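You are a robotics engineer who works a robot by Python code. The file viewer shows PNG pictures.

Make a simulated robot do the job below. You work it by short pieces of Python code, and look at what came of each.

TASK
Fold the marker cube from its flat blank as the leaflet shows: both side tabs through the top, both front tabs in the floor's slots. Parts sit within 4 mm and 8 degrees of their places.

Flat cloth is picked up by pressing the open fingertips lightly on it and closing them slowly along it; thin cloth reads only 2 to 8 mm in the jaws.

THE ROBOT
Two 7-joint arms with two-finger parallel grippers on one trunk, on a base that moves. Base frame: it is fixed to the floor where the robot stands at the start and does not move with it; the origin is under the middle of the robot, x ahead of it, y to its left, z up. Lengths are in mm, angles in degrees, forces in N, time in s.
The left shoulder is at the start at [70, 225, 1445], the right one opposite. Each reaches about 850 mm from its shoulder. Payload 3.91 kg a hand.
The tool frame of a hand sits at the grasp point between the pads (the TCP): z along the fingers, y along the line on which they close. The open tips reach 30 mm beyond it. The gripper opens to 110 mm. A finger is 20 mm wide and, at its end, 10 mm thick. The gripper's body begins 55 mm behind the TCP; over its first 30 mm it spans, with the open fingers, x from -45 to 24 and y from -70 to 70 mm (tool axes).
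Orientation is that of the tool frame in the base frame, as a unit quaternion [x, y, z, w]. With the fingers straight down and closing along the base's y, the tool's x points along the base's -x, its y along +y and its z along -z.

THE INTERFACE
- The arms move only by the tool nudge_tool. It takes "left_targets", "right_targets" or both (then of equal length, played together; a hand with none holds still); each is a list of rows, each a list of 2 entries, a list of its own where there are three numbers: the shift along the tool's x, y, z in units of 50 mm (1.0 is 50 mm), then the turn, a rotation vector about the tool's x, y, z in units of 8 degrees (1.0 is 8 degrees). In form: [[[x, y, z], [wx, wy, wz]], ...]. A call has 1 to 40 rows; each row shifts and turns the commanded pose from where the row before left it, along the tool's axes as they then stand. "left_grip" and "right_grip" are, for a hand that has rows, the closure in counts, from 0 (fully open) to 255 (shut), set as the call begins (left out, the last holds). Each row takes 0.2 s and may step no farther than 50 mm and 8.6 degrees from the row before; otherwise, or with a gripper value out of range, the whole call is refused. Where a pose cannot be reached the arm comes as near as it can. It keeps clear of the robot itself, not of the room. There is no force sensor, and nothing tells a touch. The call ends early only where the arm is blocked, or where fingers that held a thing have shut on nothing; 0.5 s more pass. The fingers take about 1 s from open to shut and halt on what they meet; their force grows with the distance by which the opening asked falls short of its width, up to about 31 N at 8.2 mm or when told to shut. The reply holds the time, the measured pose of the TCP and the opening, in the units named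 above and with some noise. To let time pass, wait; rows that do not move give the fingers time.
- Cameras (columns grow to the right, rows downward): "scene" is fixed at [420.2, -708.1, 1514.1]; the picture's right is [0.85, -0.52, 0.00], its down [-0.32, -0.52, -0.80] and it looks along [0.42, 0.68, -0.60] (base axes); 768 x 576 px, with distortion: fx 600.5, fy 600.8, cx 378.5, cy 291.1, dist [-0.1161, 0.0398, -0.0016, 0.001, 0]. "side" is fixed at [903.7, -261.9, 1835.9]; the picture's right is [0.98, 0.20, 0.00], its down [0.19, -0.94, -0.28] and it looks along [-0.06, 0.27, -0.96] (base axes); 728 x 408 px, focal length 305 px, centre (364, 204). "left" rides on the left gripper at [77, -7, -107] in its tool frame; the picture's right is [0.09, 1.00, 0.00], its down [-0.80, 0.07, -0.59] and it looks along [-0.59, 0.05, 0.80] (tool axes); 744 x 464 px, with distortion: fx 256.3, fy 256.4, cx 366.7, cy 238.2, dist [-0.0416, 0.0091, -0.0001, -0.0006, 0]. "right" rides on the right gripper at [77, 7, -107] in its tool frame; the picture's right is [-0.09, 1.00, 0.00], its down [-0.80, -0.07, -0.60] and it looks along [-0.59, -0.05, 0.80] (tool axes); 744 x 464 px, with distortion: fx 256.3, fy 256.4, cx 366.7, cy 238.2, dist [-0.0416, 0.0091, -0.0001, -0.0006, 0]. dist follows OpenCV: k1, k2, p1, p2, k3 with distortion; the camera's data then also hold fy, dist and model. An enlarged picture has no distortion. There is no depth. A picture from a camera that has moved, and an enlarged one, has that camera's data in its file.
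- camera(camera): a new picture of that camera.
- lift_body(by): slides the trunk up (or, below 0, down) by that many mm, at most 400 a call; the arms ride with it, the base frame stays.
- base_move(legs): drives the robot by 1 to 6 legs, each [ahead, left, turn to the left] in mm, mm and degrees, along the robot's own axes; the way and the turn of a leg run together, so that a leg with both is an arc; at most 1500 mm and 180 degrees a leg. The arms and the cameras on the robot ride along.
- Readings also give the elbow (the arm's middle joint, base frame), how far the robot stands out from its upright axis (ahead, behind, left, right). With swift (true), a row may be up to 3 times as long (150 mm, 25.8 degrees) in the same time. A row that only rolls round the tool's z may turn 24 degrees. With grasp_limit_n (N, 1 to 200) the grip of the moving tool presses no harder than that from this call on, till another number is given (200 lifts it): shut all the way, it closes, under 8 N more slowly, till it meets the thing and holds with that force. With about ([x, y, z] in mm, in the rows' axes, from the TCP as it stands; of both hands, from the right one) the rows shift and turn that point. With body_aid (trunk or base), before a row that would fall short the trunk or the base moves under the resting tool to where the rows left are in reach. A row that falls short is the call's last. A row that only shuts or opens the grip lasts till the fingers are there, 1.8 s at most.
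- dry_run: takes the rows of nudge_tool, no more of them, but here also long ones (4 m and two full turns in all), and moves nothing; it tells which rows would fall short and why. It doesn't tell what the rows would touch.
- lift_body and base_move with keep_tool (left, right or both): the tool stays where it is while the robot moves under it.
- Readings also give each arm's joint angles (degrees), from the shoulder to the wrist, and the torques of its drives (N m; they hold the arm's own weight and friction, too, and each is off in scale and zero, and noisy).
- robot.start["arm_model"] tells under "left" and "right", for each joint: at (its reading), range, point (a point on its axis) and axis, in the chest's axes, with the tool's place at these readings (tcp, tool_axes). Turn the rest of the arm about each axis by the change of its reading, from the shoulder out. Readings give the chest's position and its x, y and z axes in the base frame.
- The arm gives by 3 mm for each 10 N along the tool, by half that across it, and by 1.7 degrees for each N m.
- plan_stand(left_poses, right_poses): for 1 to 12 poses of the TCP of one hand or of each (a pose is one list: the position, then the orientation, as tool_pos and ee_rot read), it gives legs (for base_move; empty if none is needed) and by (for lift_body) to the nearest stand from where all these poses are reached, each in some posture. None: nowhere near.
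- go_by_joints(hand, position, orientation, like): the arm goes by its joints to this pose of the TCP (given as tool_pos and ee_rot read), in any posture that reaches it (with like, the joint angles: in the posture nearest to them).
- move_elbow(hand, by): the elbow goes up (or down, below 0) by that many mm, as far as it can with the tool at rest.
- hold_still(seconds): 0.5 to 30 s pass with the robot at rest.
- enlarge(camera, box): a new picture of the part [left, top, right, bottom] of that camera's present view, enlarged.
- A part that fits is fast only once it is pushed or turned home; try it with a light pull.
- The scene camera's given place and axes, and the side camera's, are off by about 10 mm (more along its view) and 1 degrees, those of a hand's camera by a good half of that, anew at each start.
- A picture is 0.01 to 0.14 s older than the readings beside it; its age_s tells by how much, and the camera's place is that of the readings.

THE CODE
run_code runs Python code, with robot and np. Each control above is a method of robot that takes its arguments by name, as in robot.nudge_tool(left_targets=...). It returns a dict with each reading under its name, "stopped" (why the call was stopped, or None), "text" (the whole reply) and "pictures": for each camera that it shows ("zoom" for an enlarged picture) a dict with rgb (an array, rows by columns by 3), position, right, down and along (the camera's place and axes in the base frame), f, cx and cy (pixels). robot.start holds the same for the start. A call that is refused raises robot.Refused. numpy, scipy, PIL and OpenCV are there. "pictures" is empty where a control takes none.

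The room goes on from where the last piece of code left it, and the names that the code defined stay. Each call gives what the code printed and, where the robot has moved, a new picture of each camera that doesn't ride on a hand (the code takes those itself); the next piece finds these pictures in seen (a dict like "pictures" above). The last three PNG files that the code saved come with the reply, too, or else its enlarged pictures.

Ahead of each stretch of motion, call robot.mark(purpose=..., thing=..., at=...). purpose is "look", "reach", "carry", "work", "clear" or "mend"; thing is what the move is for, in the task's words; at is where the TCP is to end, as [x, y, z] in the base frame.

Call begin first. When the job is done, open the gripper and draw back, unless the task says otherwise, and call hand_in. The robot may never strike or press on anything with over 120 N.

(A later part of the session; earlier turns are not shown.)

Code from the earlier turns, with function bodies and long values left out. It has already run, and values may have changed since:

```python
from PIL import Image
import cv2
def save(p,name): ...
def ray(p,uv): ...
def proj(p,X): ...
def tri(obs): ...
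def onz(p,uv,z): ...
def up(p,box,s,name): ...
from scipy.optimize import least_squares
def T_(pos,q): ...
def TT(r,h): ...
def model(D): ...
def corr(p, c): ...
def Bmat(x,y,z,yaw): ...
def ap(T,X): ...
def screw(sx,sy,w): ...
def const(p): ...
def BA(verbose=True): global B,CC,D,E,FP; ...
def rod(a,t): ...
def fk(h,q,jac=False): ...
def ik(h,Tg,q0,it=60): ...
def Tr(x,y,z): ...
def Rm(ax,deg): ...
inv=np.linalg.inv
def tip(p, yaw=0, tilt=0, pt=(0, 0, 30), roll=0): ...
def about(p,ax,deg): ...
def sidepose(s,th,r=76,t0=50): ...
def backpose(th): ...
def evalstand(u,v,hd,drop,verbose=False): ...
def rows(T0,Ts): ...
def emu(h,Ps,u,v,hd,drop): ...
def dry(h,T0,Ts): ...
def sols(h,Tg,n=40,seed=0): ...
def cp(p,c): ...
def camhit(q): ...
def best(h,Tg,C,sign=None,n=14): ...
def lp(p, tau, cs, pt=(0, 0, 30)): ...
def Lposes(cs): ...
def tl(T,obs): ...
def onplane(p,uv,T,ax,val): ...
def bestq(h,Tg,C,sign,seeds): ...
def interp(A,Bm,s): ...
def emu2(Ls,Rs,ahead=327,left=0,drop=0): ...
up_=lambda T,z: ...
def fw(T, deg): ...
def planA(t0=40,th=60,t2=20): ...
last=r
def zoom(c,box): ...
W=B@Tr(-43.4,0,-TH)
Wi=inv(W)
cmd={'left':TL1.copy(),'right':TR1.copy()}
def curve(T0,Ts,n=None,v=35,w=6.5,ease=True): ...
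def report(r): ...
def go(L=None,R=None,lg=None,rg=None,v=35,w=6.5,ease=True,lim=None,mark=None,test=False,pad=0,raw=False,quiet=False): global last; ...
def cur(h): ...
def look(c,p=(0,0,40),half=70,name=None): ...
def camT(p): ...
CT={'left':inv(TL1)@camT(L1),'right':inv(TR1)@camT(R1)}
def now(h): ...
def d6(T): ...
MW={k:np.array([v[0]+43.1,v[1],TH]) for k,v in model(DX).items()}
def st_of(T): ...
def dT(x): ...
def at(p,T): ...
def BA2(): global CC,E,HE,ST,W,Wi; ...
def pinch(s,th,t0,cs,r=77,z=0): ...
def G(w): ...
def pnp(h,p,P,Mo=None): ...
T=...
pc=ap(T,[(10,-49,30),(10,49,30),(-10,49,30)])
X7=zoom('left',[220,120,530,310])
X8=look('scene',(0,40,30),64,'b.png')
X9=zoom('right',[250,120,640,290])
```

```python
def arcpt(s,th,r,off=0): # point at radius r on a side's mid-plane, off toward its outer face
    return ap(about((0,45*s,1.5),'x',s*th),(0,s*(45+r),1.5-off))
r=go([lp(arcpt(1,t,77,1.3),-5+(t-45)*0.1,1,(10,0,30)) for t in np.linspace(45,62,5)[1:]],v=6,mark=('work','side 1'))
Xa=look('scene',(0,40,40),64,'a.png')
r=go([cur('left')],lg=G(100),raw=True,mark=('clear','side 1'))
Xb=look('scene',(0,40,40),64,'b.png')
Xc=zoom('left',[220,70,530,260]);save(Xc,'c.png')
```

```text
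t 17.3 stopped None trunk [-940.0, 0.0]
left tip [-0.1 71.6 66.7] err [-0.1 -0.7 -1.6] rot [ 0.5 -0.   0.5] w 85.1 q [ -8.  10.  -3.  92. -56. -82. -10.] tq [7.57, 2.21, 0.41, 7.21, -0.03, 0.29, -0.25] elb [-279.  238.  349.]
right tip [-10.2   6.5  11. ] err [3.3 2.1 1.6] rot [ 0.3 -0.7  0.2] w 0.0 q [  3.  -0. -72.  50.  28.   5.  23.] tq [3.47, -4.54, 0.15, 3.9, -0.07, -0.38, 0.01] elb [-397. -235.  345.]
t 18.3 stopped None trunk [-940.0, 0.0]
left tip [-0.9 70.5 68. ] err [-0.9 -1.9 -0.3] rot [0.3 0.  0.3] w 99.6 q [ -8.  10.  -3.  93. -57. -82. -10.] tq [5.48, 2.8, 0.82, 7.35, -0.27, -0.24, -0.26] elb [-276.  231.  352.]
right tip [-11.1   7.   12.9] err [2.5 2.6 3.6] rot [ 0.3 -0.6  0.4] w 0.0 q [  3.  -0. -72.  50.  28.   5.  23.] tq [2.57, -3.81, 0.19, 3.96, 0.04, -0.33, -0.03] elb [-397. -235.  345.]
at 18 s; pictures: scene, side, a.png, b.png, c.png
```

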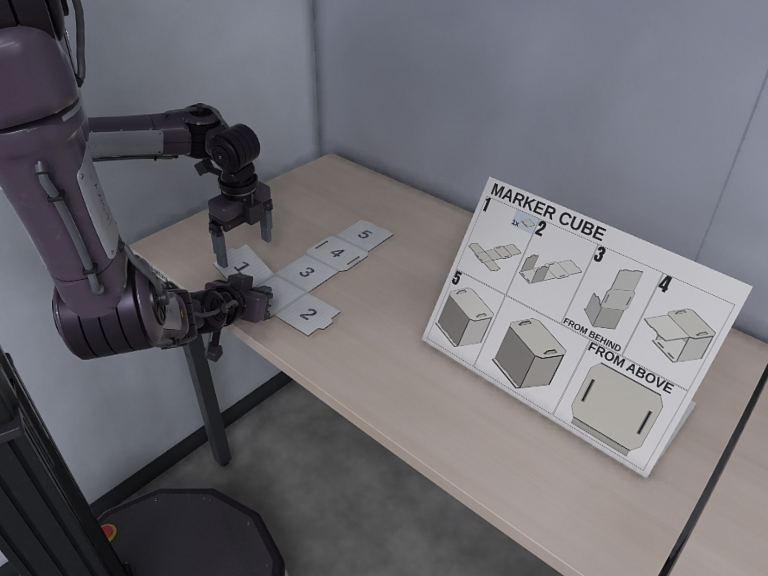

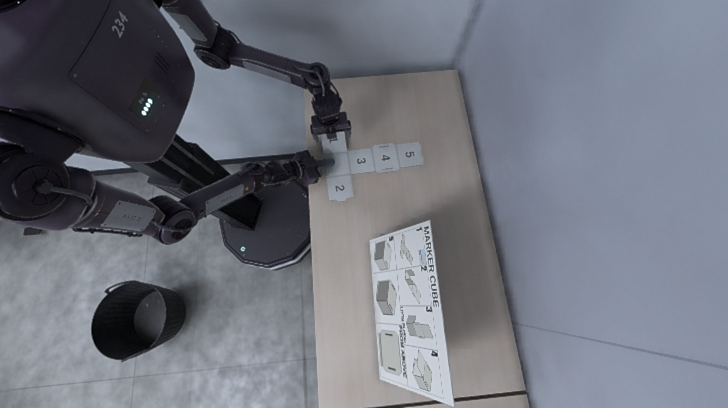

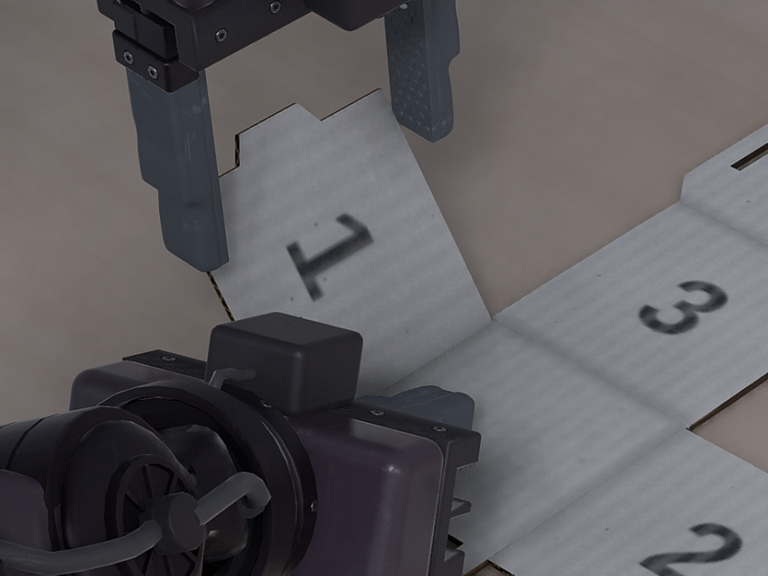

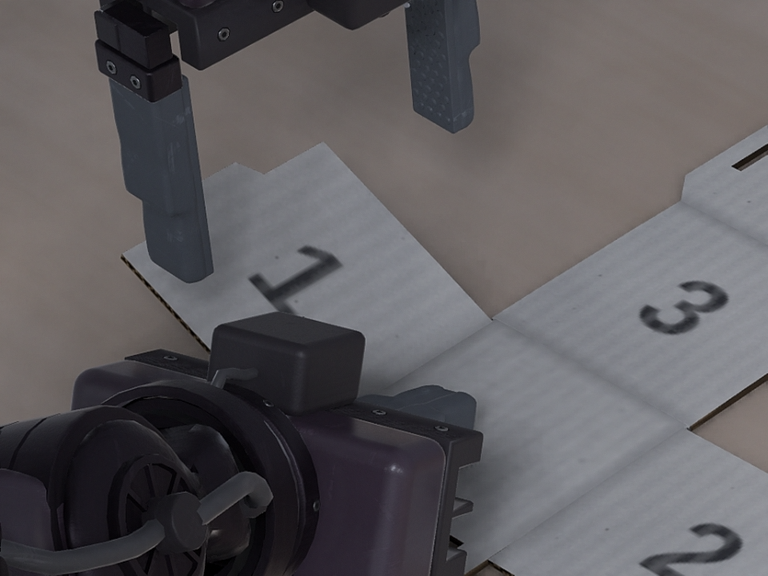

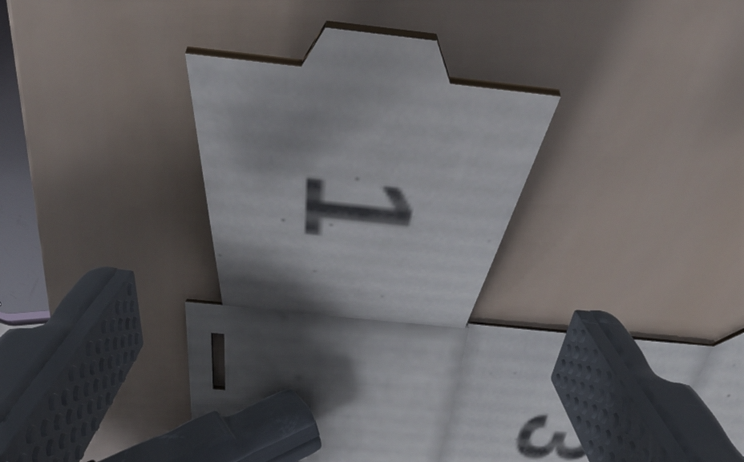

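```python
state=dict(x=0,y=0,yaw=0,a1=0,a2=0,a3=0,a4=0,a5=0)
def frames(s):
    F=Bmat(s['x'],s['y'],0,s['yaw']);f={'0':F}
    f['1']=F@about((0,45,1.5),'x',s['a1']);f['2']=F@about((0,-45,1.5),'x',-s['a2'])
    f['3']=F@about((45,0,1.5),'y',-s['a3']);f['4']=f['3']@about((135,0,1.5),'y',-s['a4']);f['5']=f['4']@about((225,0,1.5),'y',-s['a5']);return f
def sidepoly(s): return [(-43.1,45*s),(-43.1,133.1*s),(-17,133.1*s),(-12,142.1*s),(12,142.1*s),(17,133.1*s),(43.1,133.1*s),(43.1,45*s)]
def rect(a,b,c,d): return [(a,c),(b,c),(b,d),(a,d)]
POLY=[('0',rect(-56,45,-45,45)),('0',rect(-47.2,-42.8,9.9,34.2)),('0',rect(-47.2,-42.8,-34.2,-9.9)),('1',sidepoly(1)),('2',sidepoly(-1)),('3',rect(45,135,-46.5,46.5)),
('4',[(135,46.5),(147,56),(213,56),(225,46.5),(225,-46.5),(213,-56),(147,-56),(135,-46.5)]),('4',rect(161.5,198.5,42.8,47.2)),('4',rect(161.5,198.5,-47.2,-42.8)),
('5',[(225,46.5),(313.1,46.5),(313.1,33),(316.4,31.2),(316.4,13),(313.1,11),(313.1,-11),(316.4,-13),(316.4,-31.2),(313.1,-33),(313.1,-46.5),(225,-46.5)])]
def wcam(p,c,T=None): # camera in W
    if c in('scene','side'): return at(p,Wi@camT(cp(p,c)))
    return at(p,(T if T is not None else Wi@camT(p)@inv(CT[c]))@HE[c])
def overlay(pw,s,name,sc=2,which='012345'):
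    im=cv2.resize(np.asarray(pw['rgb']).astype(np.uint8),None,fx=sc,fy=sc,interpolation=cv2.INTER_CUBIC);f=frames(s)
    for k,pl in POLY:
        if k not in which: continue
        for z,col in((3,(255,0,0)),(0,(0,160,255))):
            X=ap(f[k],[(*q,z) for q in pl])
            if ((X-pw['position'])@pw['along']).min()<5: continue
            uv=(proj(pw,X)+.5)*sc-.5
            cv2.polylines(im,[np.round(uv*16).astype(np.int32)],True,col,1,cv2.LINE_AA,4)
    Image.fromarray(im).save(name)
def fit(obs,keys,s0=None):
    s=dict(s0 or state)
    def f(x):
        s.update(zip(keys,x));F=frames(s)
        return np.concatenate([proj(pw,ap(F[k],X))[0]-uv for pw,k,X,uv in obs])
    r=least_squares(f,[s[k] for k in keys]);f(r.x)
    print({k:round(float(s[k]),2) for k in keys},'rms',np.sqrt(np.mean(r.fun**2)).round(2));return s
a=wcam(Xa,'scene');b=wcam(Xb,'scene')
base=lambda a:[(a,'3',MW['4a'],(681,201)),(a,'4',MW['4b'],(685,176)),(a,'0',MW['2f'],(495,560))]
fit(base(a)+[(a,'1',MW['1bl'],(382,89)),(a,'1',MW['1tc'],(298,104)),(a,'1',MW['1tb'],(239,136))],['x','y','yaw','a1'])
state=fit(base(b)+[(b,'1',MW['1bl'],(323,142)),(b,'1',MW['1fl'],(123,255)),(b,'1',MW['1tc'],(237,162))],['x','y','yaw','a1'])
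```

```text
{'x': 0.44, 'y': -2.95, 'yaw': 0.53, 'a1': 59.79} rms 0.72
{'x': 0.15, 'y': -3.22, 'yaw': 0.63, 'a1': 27.47} rms 0.63
at 18 s; pictures: none, as the robot has not moved
```

```python
def F0(): return frames(state)['0']
def push(s,th,tau,r=80,u=0): return F0()@lp(arcpt(s,th,r,1.5)+[u,0,0],tau*s,1,(-10*s,0,30))
Lw=[F0()@lp((0,125,72),20,1),F0()@lp((0,146,45),36,1,(-10,0,30)),F0()@lp((0,135,26),40,1,(-10,0,30))]
Lw2=[push(1,t,40) for t in np.linspace(19,123,14)]
P=go(Lw+Lw2,v=14,test=True)
for a in P['left']: print(ap(Wi@a,(-10,0,30)).round(0),end='')
```

```text
28 every row is in reach
[-0. 68. 69.][-0. 74. 70.][-0. 81. 72.][-1. 88. 73.][-1. 96. 74.][ -1. 104.  75.][ -1. 111.  75.][ -1. 120.  74.][ -1. 129.  68.][ -1. 137.  59.][ -1. 142.  49.][ -1. 141.  37.][ -1. 133.  26.][ -1. 120.  26.][ -1. 114.  36.][ -1. 107.  47.][-1. 99. 57.][-1. 90. 66.][-1. 79. 72.][-1. 68. 77.][-1. 57. 80.][-0. 46. 81.][-0. 36. 81.][-0. 27. 80.][-0. 18. 78.][-0. 11. 75.][ 0.  5. 72.][ 0. -1. 69.]
at 18 s; pictures: scene, side
```

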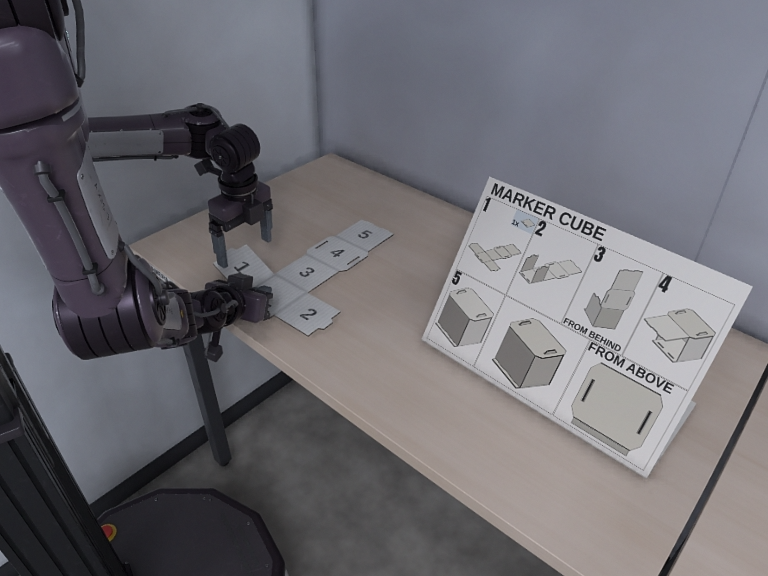

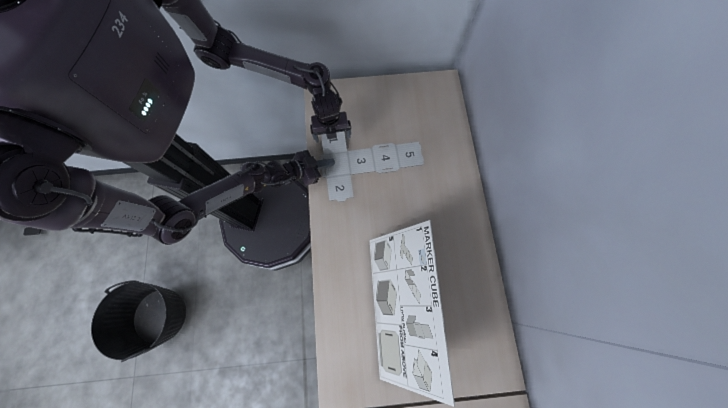

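```python
r=go(Lw,lg=255,lim=200,v=18,mark=('reach','side 1'),quiet=True)
r=go(Lw2,v=14,mark=('work','side 1'))
Xa=look('scene',(0,20,45),64,'a.png')
Xb=zoom('right',[250,120,640,290]);save(Xb,'b.png')
```

```text
t 24.1 stopped None trunk [-940.0, 0.0]
left tip [-0.5  6.3 60.3] err [-0.5 -0.8 -2.7] rot [0.2 0.2 0.1] w 0.0 q [-10.  17.   3.  82. -65. -28. -12.] tq [5.25, 4.88, 1.42, 6.88, -0.42, 0.4, -0.25] elb [-270.  274.  360.]
right tip [-11.3   7.2  12.9] err [2.2 2.8 3.6] rot [ 0.3 -0.6  0.4] w 0.0 q [  3.  -0. -72.  50.  28.   5.  23.] tq [3.06, -4.21, 0.19, 4.03, 0.0, -0.43, -0.03] elb [-397. -235.  345.]
at 24 s; pictures: scene, side, a.png, b.png
```

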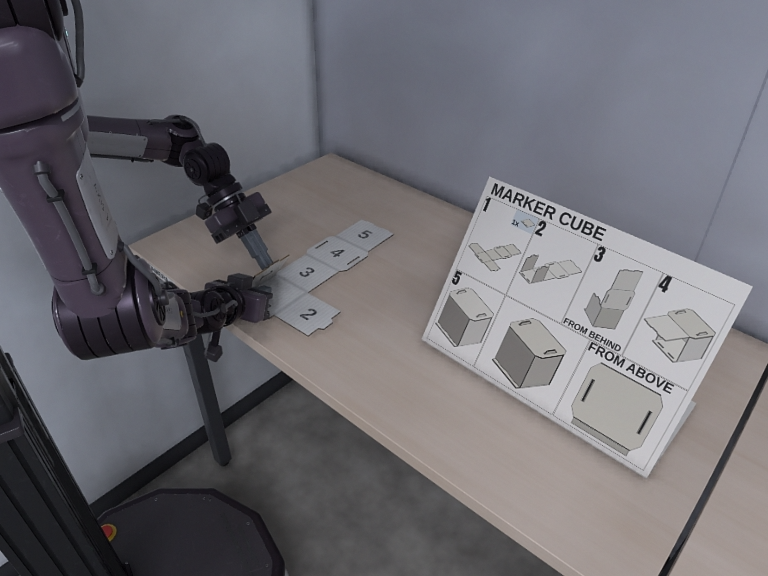

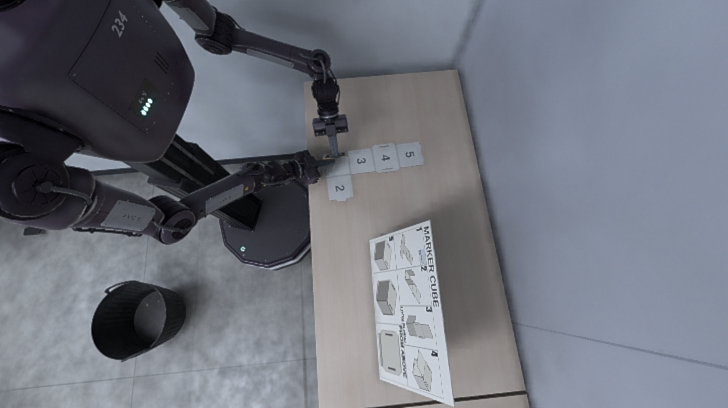

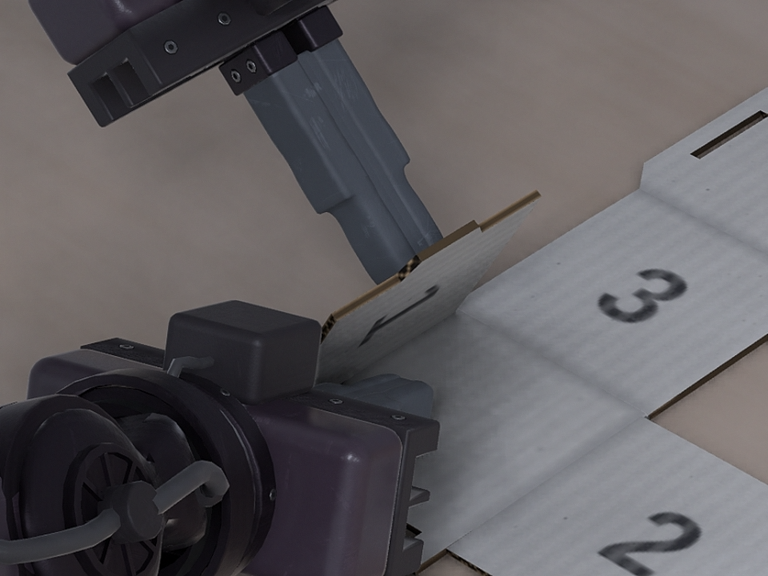

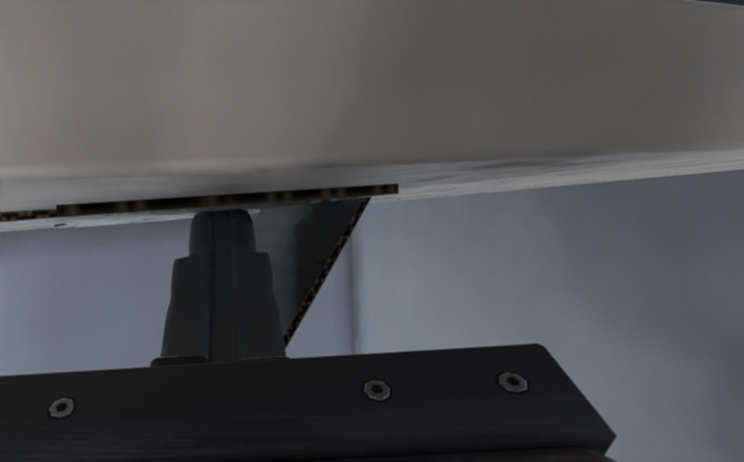

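```python
a=wcam(Xa,'scene')
s1=fit([(a,'3',MW['4a'],(640,189)),(a,'4',MW['4b'],(644,163)),(a,'0',MW['2f'],(448,548)),(a,'1',MW['1bl'],(541,195)),(a,'1',MW['1tc'],(478,225))],['x','y','yaw','a1'])
overlay(a,s1,'a.png')
r=go([push(1,t,40) for t in np.linspace(123,70,7)[1:]],v=14,mark=('work','side 1'))
Xc=look('scene',(0,20,45),64,'b.png')
Xd=zoom('right',[250,120,640,290]);save(Xd,'c.png')
```

```text
{'x': 26.01, 'y': 12.32, 'yaw': -17.16, 'a1': -24.33} rms 81.45
t 26.0 stopped None trunk [-940.0, 0.0]
left tip [-2.  78.2 67.6] err [-1.2  0.  -2.1] rot [0.2 0.2 0.1] w 0.0 q [-13.  22.  10.  82. -71. -22. -13.] tq [4.08, 7.5, 2.4, 6.3, -0.63, 0.35, -0.24] elb [-279.  304.  373.]
right tip [-11.3   7.4  12.9] err [2.2 2.9 3.5] rot [ 0.2 -0.5  0.3] w 0.0 q [  3.  -0. -72.  50.  28.   5.  23.] tq [3.31, -3.77, 0.19, 3.9, -0.05, -0.36, -0.01] elb [-397. -235.  345.]
at 26 s; pictures: scene, side, a.png, b.png, c.png
```

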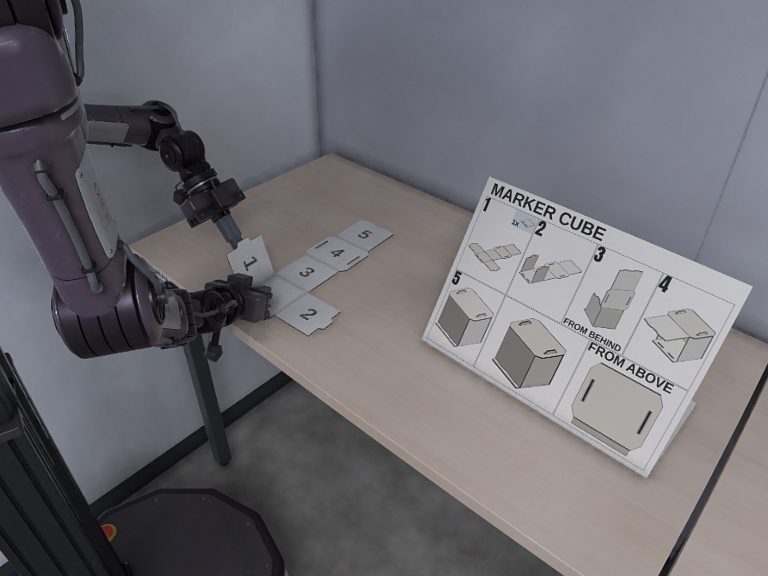

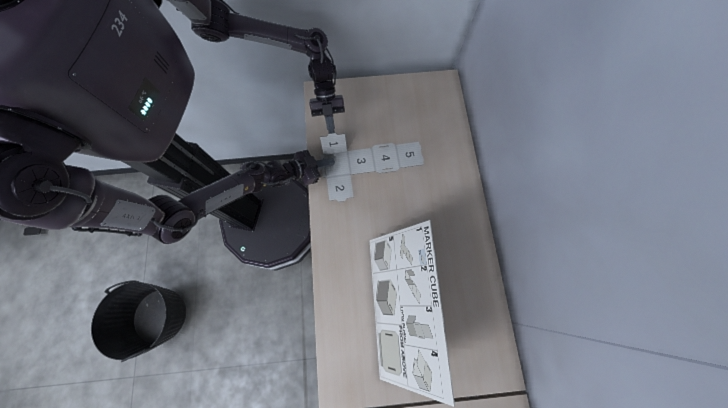

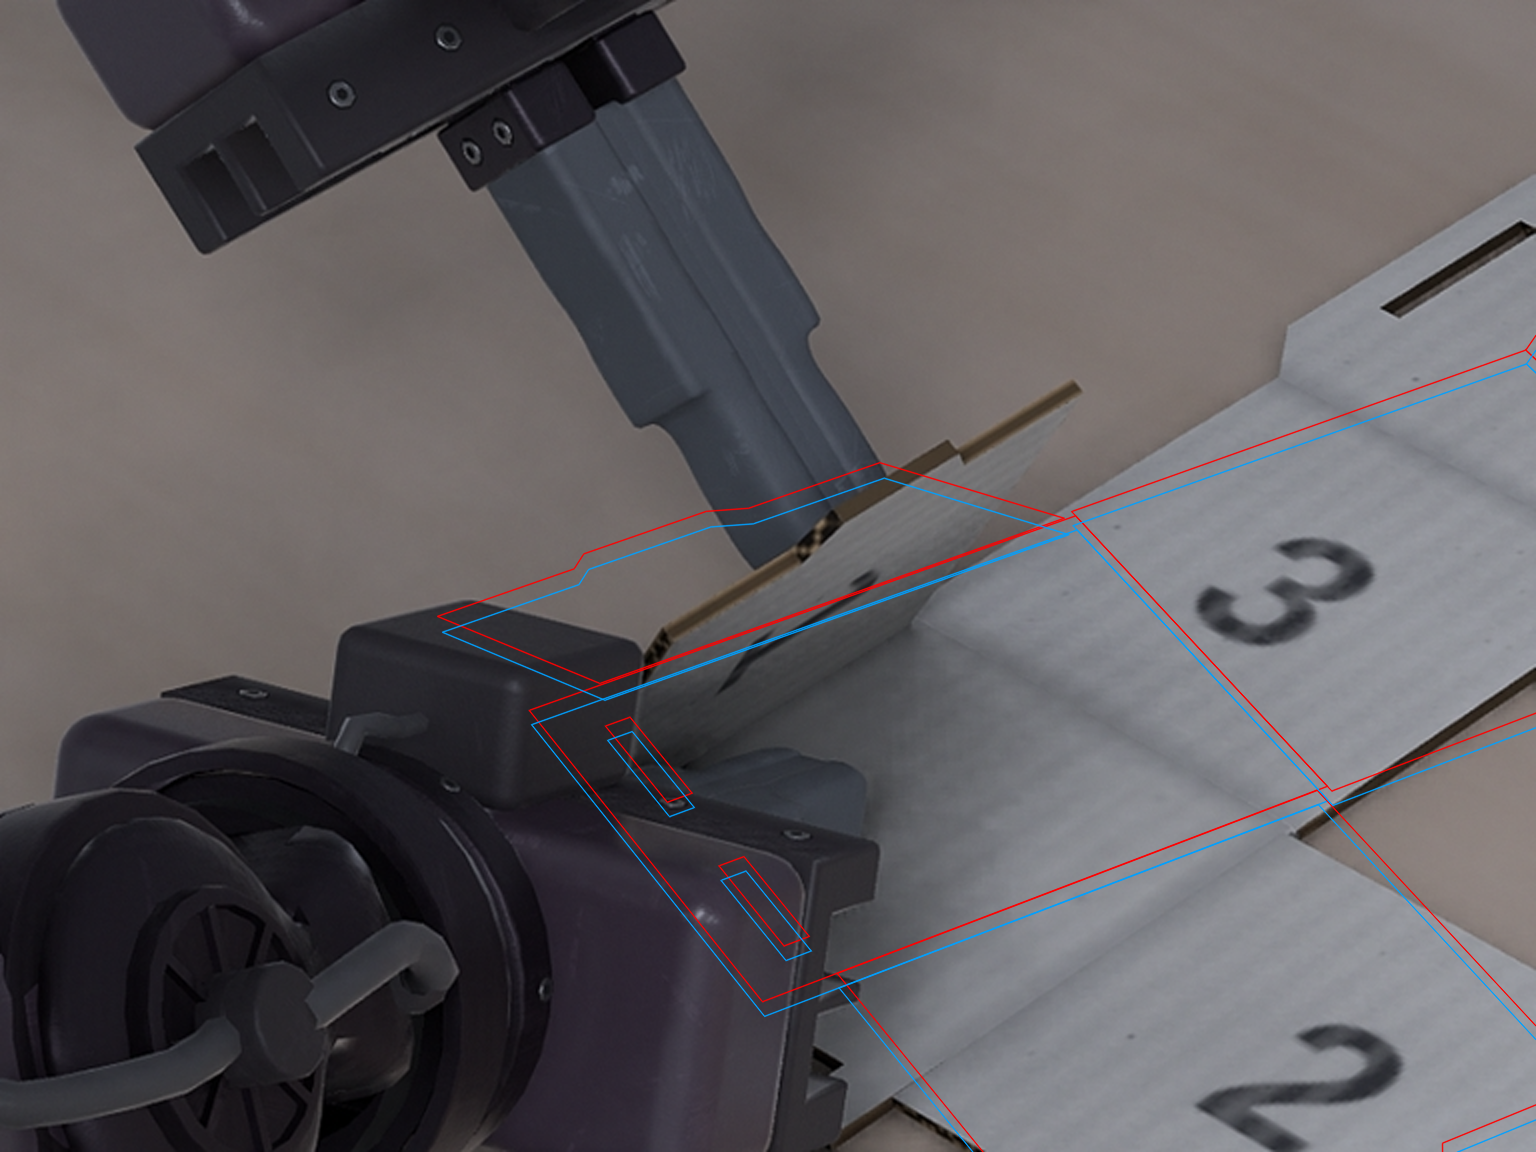

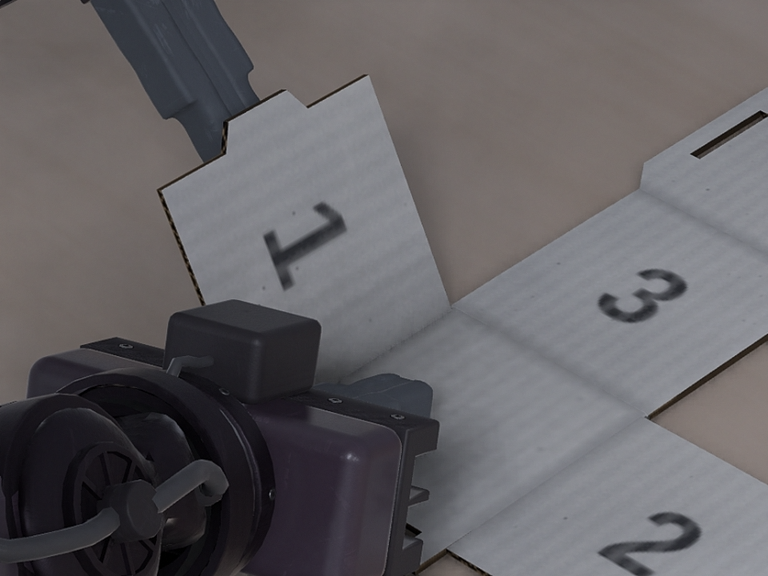

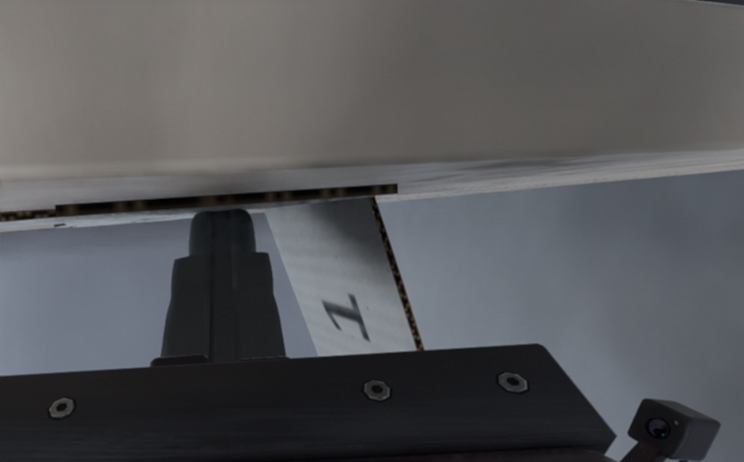

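```python
bs=lambda a:[(a,'3',MW['4a'],(640,189)),(a,'4',MW['4b'],(644,163)),(a,'0',MW['2f'],(448,548))]
s1=fit(bs(a)+[(a,'1',MW['1bl'],(541,195)),(a,'1',MW['1tc'],(478,225))],['x','y','yaw','a1'],dict(state,a1=120))
c=wcam(Xc,'scene')
state=fit(bs(c)+[(c,'1',MW['1bl'],(369,75)),(c,'1',MW['1tc'],(286,90)),(c,'1',MW['1fl'],(161,191)),(c,'1',MW['1tb'],(228,122))],['x','y','yaw','a1'],dict(state,a1=70))
overlay(c,state,'a.png')
Xe=zoom('left',[270,130,470,255]);save(Xe,'b.png')
Xf=look('side',(0,50,45),61,'c.png')
```

```text
{'x': -0.34, 'y': -2.34, 'yaw': 0.09, 'a1': 124.6} rms 0.48
{'x': -0.07, 'y': -2.2, 'yaw': 0.08, 'a1': 70.68} rms 0.41
at 26 s; pictures: a.png, b.png, c.png
```

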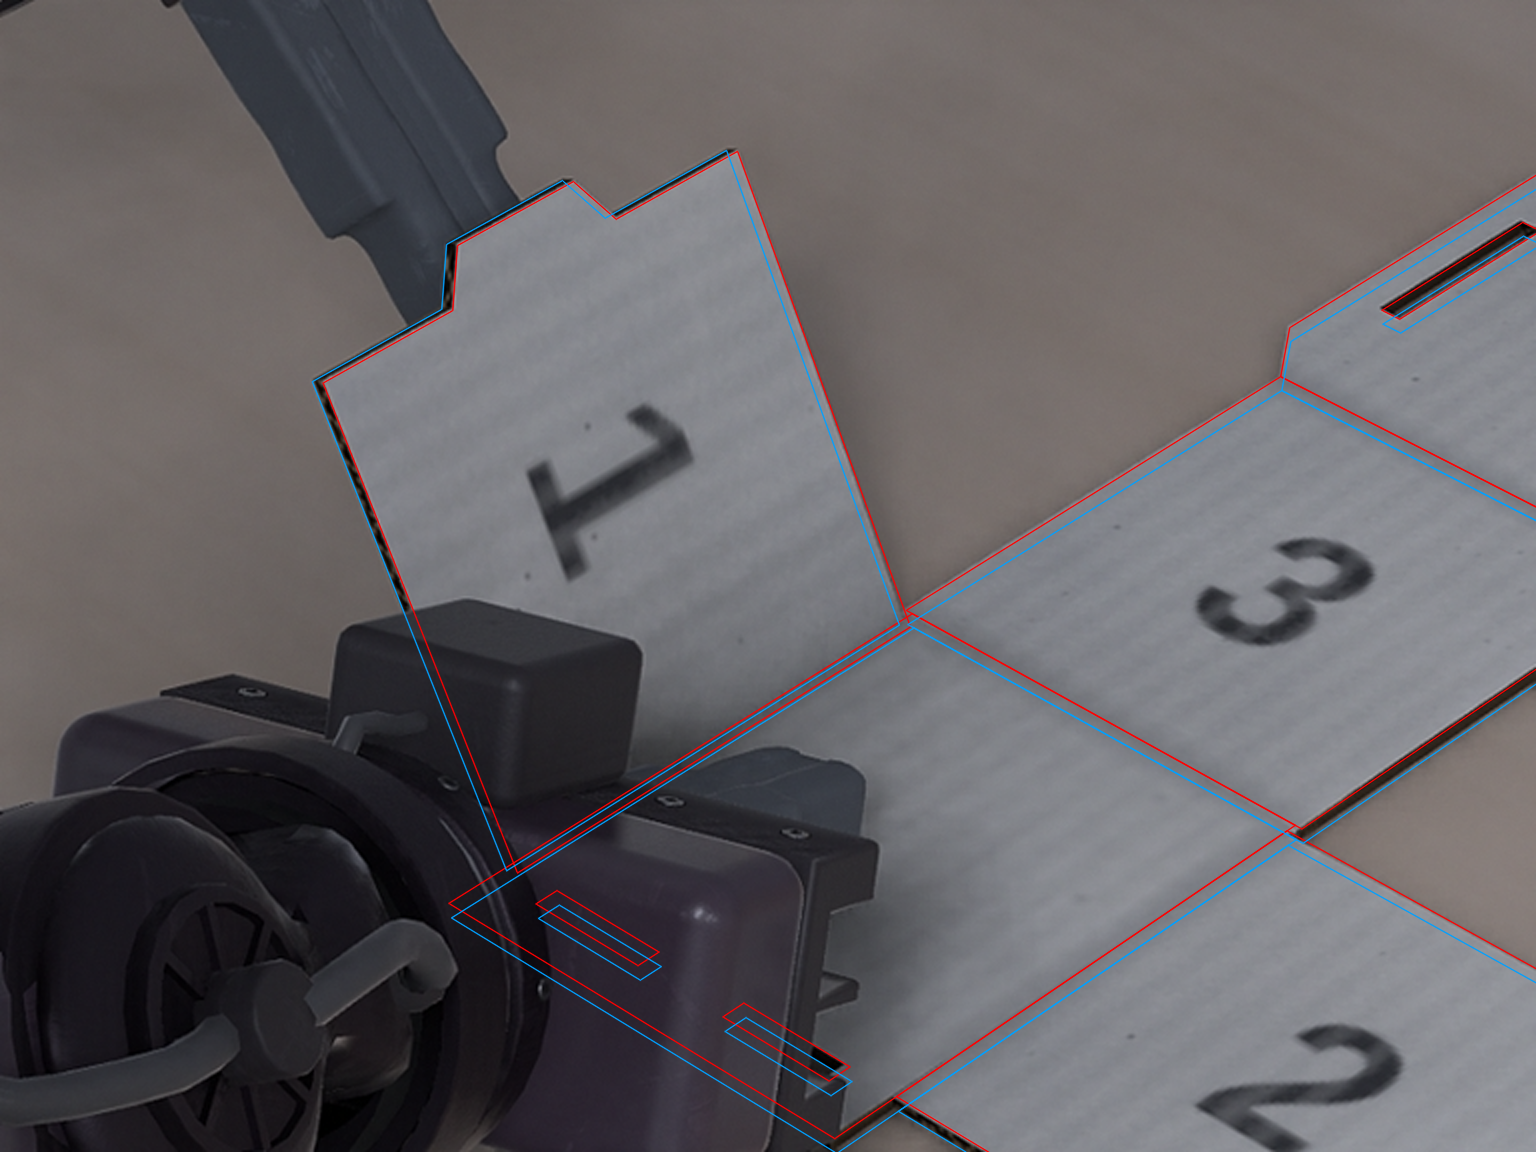

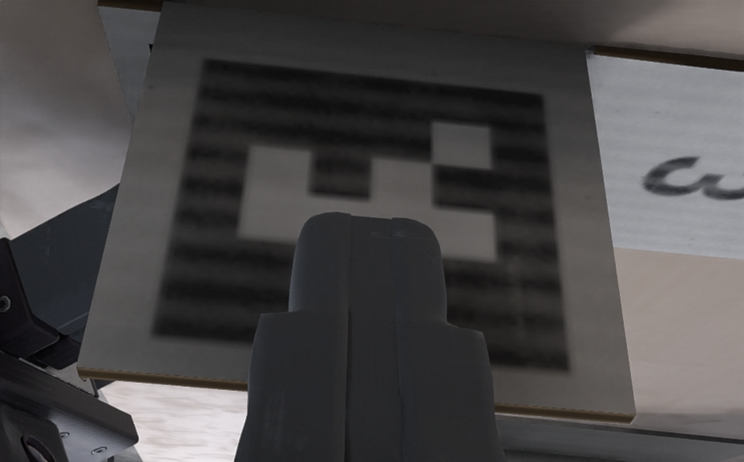

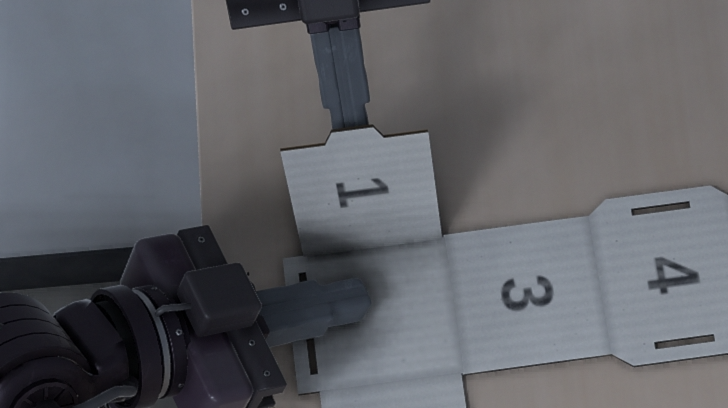

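```python
r=go([push(1,62,35,r=88),push(1,58,30,r=100),push(1,62,25,r=122)],v=10,mark=('clear','side 1'))
Xc=look('scene',(0,20,45),64,'b.png')
```

```text
t 27.7 stopped None trunk [-940.0, 0.0]
left tip [  0.7 109.6 101.2] err [ 0.9 -0.8 -3.1] rot [ 0.1 -0.1  0.3] w 0.0 q [-16.  31.   5.  97. -73. -33.   5.] tq [4.29, 8.01, 3.38, 6.0, -0.18, 0.27, -0.21] elb [-270.  344.  392.]
right tip [-11.    7.3  12.9] err [2.5 2.8 3.6] rot [ 0.3 -0.6  0.2] w 0.0 q [  3.   0. -72.  50.  28.   5.  23.] tq [2.54, -3.49, 0.14, 4.43, -0.01, -0.48, -0.06] elb [-398. -236.  345.]
at 28 s; pictures: scene, side, b.png
```

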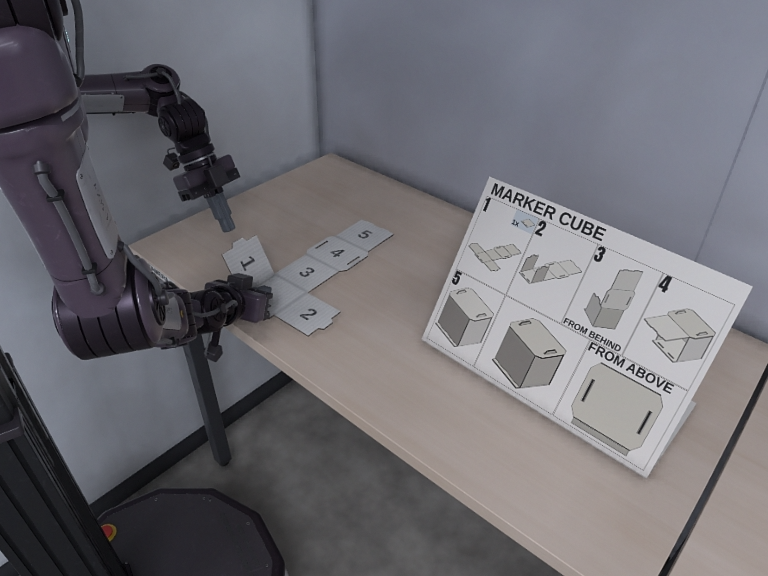

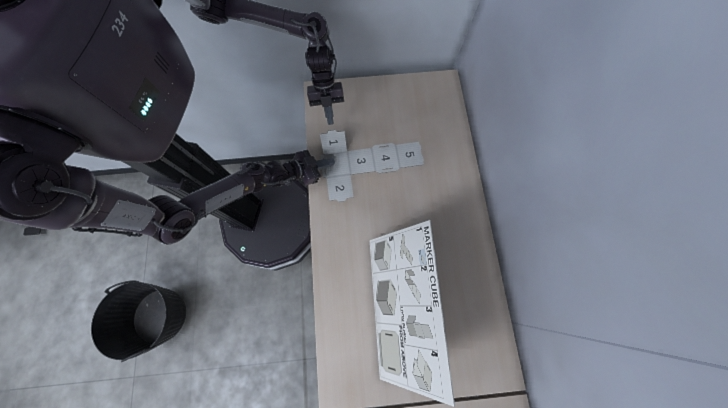

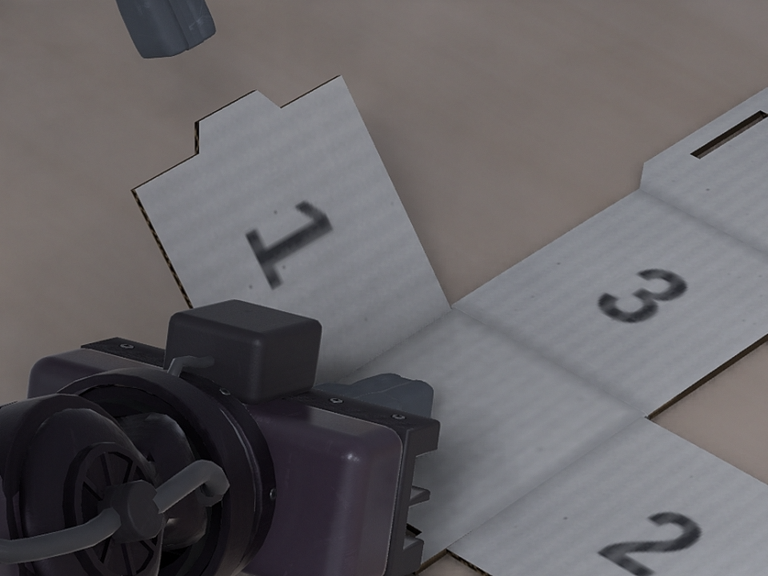

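```python
c=wcam(Xc,'scene')
state=fit(bs(c)+[(c,'1',MW['1bl'],(341,75)),(c,'1',MW['1tc'],(257,90)),(c,'1',MW['1fl'],(134,190)),(c,'1',MW['1tb'],(199,122))],['x','y','yaw','a1'],dict(state,a1=70))
save(zoom('side',[150,0,370,123]),'a.png')
```

```text
{'x': -0.03, 'y': -2.05, 'yaw': 0.05, 'a1': 60.68} rms 0.5
at 28 s; pictures: a.png
```

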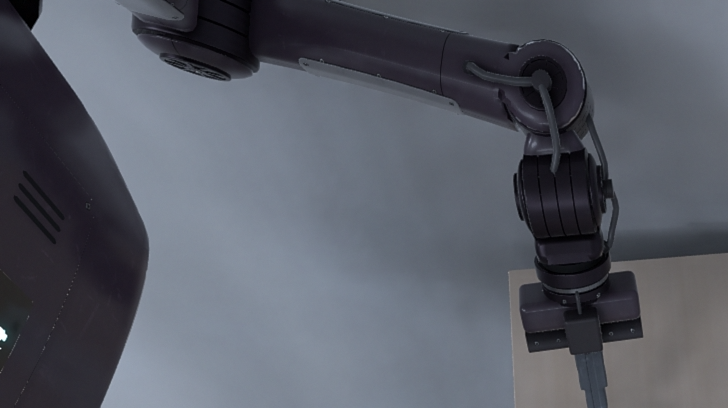

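```python
def dr(L=None,R=None,M=np.eye(4),n=330):
    P={h:[M@W@p for p in ps] for h,ps in(('left',L),('right',R)) if ps is not None}
    k=max(len(p) for p in P.values());P={h:p+[p[-1]]*(k-len(p)) for h,p in P.items()}
    return robot.dry_run(**{h+'_targets':rows(cmd[h],P[h]) for h in P})['text'][:n]
def strad(u,tau,yaw=0,z=0.3,v=0): return F0()@tip((u,v,z),yaw,tau,(10,0,30))
for tau in(62,70,77): print(tau,dr(R=[strad(-50,tau,12,5),strad(-10,tau)]))
rodp=lambda yaw,t:[tip((190,40,20),yaw,t),tip((150,40,95),yaw,t),tip((70,40,140),yaw,t),tip((10,30,135),yaw,t),tip((-15,15,100),yaw,t)]
Lq=[fw(lp((60,40,130),0,1),15),up_(backpose(0),60),backpose(0),tip((52,0,72),0,45),fw(lp((110,110,110),30,1),20)]
for drop,lf in[(0,0),(40,0),(80,0),(120,0),(40,30),(80,30)]:
    M=Tr(0,-lf,drop)
    print(drop,lf,'R',dr(R=[strad(-50,77,12,5),strad(-10,77)],M=M,n=150))
    print('    L',dr(L=Lq+rodp(-75,50),R=[strad(-50,77,12,5)],M=M,n=150))
```

```text
62 right hand would fall short: row 2 (row 2: the arm would meet the robot's body; short by 19.0 mm and 6.0 degrees; the last pose is in reach with the trunk moved by -50.0 mm; with body_aid the robot looks for a place from which the rows are in reach)
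70 right hand would fall short: row 2 (row 2: the arm would meet the robot's body; short by 34.0 mm and 10.0 degrees; the last pose is in reach with the trunk moved by -100.0 mm; with body_aid the robot looks for a place from which the rows are in reach)
77 right hand would fall short: row 1, 2 (row 1: the arm would meet the robot's body; short by 11.0 mm and 5.0 degrees; the last pose is in reach with the trunk moved by -100.0 mm; with body_aid the robot looks for a place from which the rows are in reach)
0 0 R right hand would fall short: row 1, 2 (row 1: the arm would meet the robot's body; short by 11.0 mm and 5.0 degrees; the last pose is in reach with th
    L right hand would fall short: row 1, 2, 3, 4, 5, 6, 7, 8, 9, 10 (row 1: the arm would meet the robot's body; short by 11.0 mm and 5.0 degrees; the last
40 0 R right hand would fall short: row 2 (row 2: the arm would meet the robot's body; short by 26.0 mm and 8.0 degrees; the last pose is in reach with the t
    L every row is in reach
80 0 R right hand would fall short: row 2 (row 2: the arm would meet the robot's body; short by 5.0 mm and 2.0 degrees; the last pose is in reach with the tr
    L every row is in reach
120 0 R every row is in reach
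    L every row is in reach
40 30 R right hand would fall short: row 2 (row 2: the arm would meet the robot's body; short by 10.0 mm and 3.0 degrees; the last pose is in reach with the t
    L every row is in reach
80 30 R every row is in reach
    L every row is in reach
at 28 s; pictures: scene, side
```

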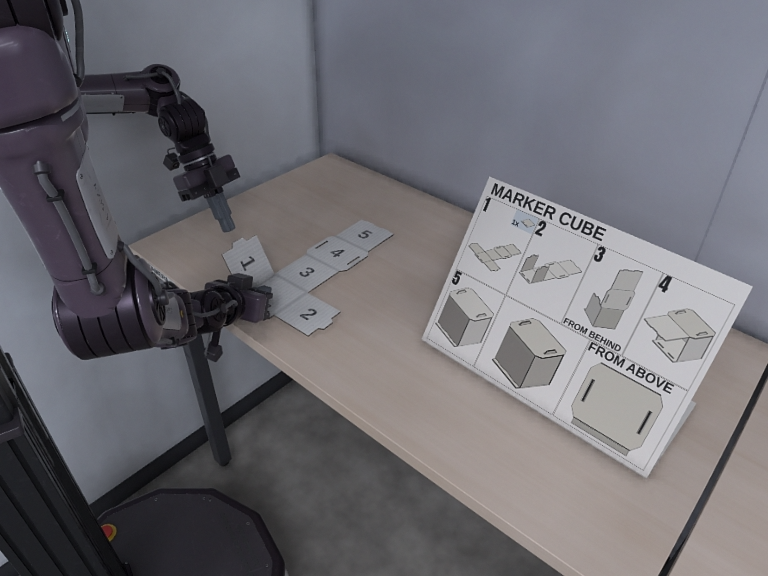

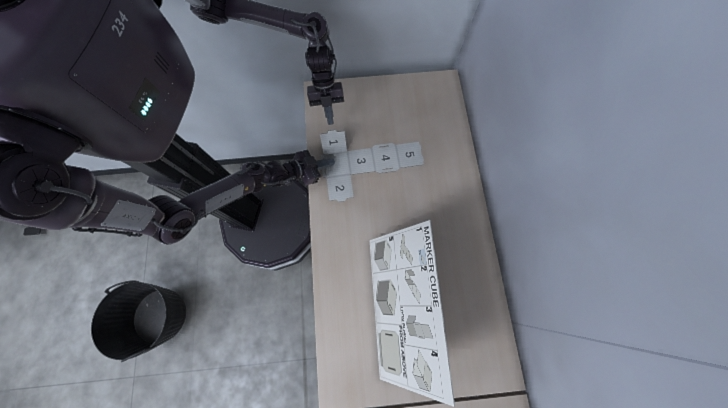

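```python
for beta in(18,24,28):
  for dy in(0,-25):
    Fb=Bmat(0,dy,0,beta)
    Rq=[Fb@tip((-50,0,5),0,77,(10,0,30)),Fb@tip((-10,8,0),0,78,(10,0,30))]
    print(beta,dy,'R',dr(R=Rq,n=130))
    print('    L',dr(L=[Fb@p for p in Lq+rodp(-80,50)],R=[cur('right')],n=150))
Cw=Wi@Bmat(327.7,17.7,1445.7,-0.19)
print(d6(Cw))
q=last['left_joint angles']
for p in Lq+rodp(-80,50):
    o=[x for x in sols('left',inv(Cw)@Bmat(0,0,0,24)@p,20) if not camhit(x[0]) and x[0][6]<60]
    print(len(o),[(x[0].round(0).astype(int).tolist(),int(ap(Cw,x[2][3])[1])) for x in o[::max(1,len(o)//2)]])
```

```text
18 0 R right hand would fall short: row 2 (row 2: the arm would meet the robot's body; short by 31.0 mm and 1.0 degrees; the last pose is
    L every row is in reach
18 -25 R right hand would fall short: row 2 (row 2: the arm would meet the robot's body; short by 14.0 mm and 0.0 degrees; the last pose is
    L every row is in reach
24 0 R right hand would fall short: row 2 (row 2: the arm would meet the robot's body; short by 14.0 mm and 0.0 degrees; the last pose is
    L every row is in reach
24 -25 R every row is in reach
    L every row is in reach
28 0 R every row is in reach
    L every row is in reach
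28 -25 R every row is in reach
    L every row is in reach
[-412.99   -8.64  645.79    0.      0.    -19.73]
8 [([-6, -14, -9, 99, 79, -63, -120], 111), ([-7, 12, -28, 102, 63, -82, -79], 235)]
8 [([17, -16, 13, 66, 62, -69, -25], 72), ([12, -11, 5, 69, 52, -75, -11], 100)]
13 [([19, -16, 22, 54, 46, -59, -14], 69), ([13, -9, 9, 59, 29, -68, 10], 110), ([70, 18, -143, 59, -30, 9, -171], 166)]
14 [([-13, -14, -21, 80, 60, -21, 9], 122), ([-9, -4, -33, 78, 67, -31, 17], 158)]
17 [([-23, -8, 33, 105, -47, -44, -40], 184), ([-29, 7, 22, 105, -41, -37, -26], 265), ([11, 75, -71, 108, 4, -22, 34], 439)]
17 [([36, -13, 102, 58, -12, -72, -119], 74), ([9, 7, 43, 45, -58, -28, -38], 209), ([19, 49, -69, 59, 1, 20, 49], 353)]
15 [([23, -20, 88, 75, -70, -70, -54], 61), ([-7, 6, 32, 78, -62, -26, -12], 224), ([14, 63, -66, 86, 2, 8, 52], 409)]
11 [([-21, -3, 30, 101, -63, -29, -5], 207), ([-25, 6, 23, 102, -56, -23, 0], 251), ([8, 71, -67, 106, 9, -4, 51], 433)]
12 [([-30, -10, 26, 107, -58, -29, -12], 182), ([-33, 1, 17, 108, -49, -23, -5], 242)]
12 [([-33, -6, 17, 102, -46, -23, -16], 205), ([-34, 3, 9, 103, -39, -19, -9], 247)]
at 28 s; pictures: scene, side
```

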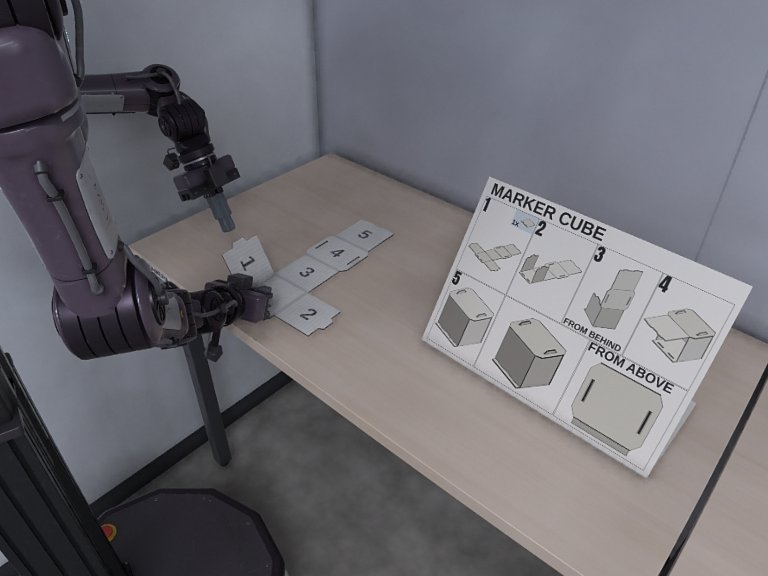

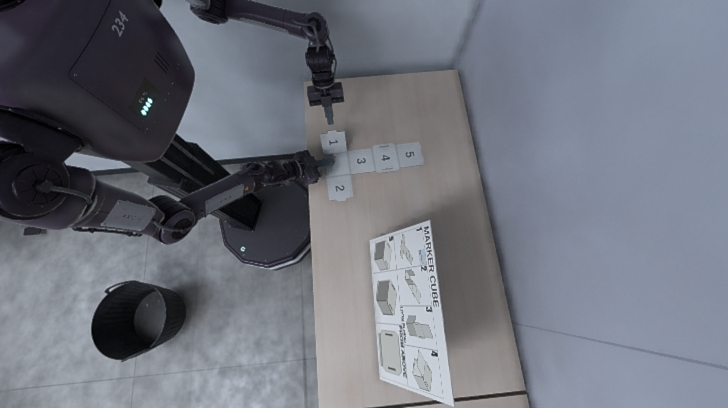

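```python
cmd['left']=Tr(0,0,-2.3)@cmd['left']
def pin2(th,tau,z=0.3,r=77): return F0()@lp(arcpt(-1,th,r,1.5-z),tau,1,(-10,0,30))
Lw=[fw(lp((0,70,125),12,1),10),fw(lp((0,-40,120),0,1),8),lp((0,-115,60),-12,1),up_(pin2(0,-20),4)]
fold2=[pin2(t,-20+t*(65/105)) for t in np.linspace(0,105,15)[1:]]
P=go(Lw,v=25,test=True)
print(dr(L=Lw+fold2))
r=go(Lw,lg=G(98),v=25,mark=('reach','side 2'))
Xa=zoom('left',[230,60,530,250]);save(Xa,'a.png')
Xb=look('scene',(0,-80,25),64,'b.png')
```

```text
18 every row is in reach
every row is in reach
t 32.4 stopped None trunk [-940.0, 0.0]
left tip [   1.2 -114.9    6.7] err [ 1.2 -0.2 -1. ] rot [ 0.2 -0.1  0.5] w 97.6 q [ 31.  -8. -46.  34. -36. -78.   6.] tq [11.91, -3.82, 0.82, 6.05, -0.35, -0.53, -0.26] elb [-142.   73.  400.]
right tip [-11.3   5.1  12.1] err [2.3 0.6 2.8] rot [ 0.3 -0.5  0.4] w 0.0 q [  3.   0. -72.  50.  28.   5.  23.] tq [3.01, -3.65, 0.19, 4.48, 0.01, -0.44, -0.03] elb [-398. -236.  345.]
at 32 s; pictures: scene, side, a.png, b.png
```

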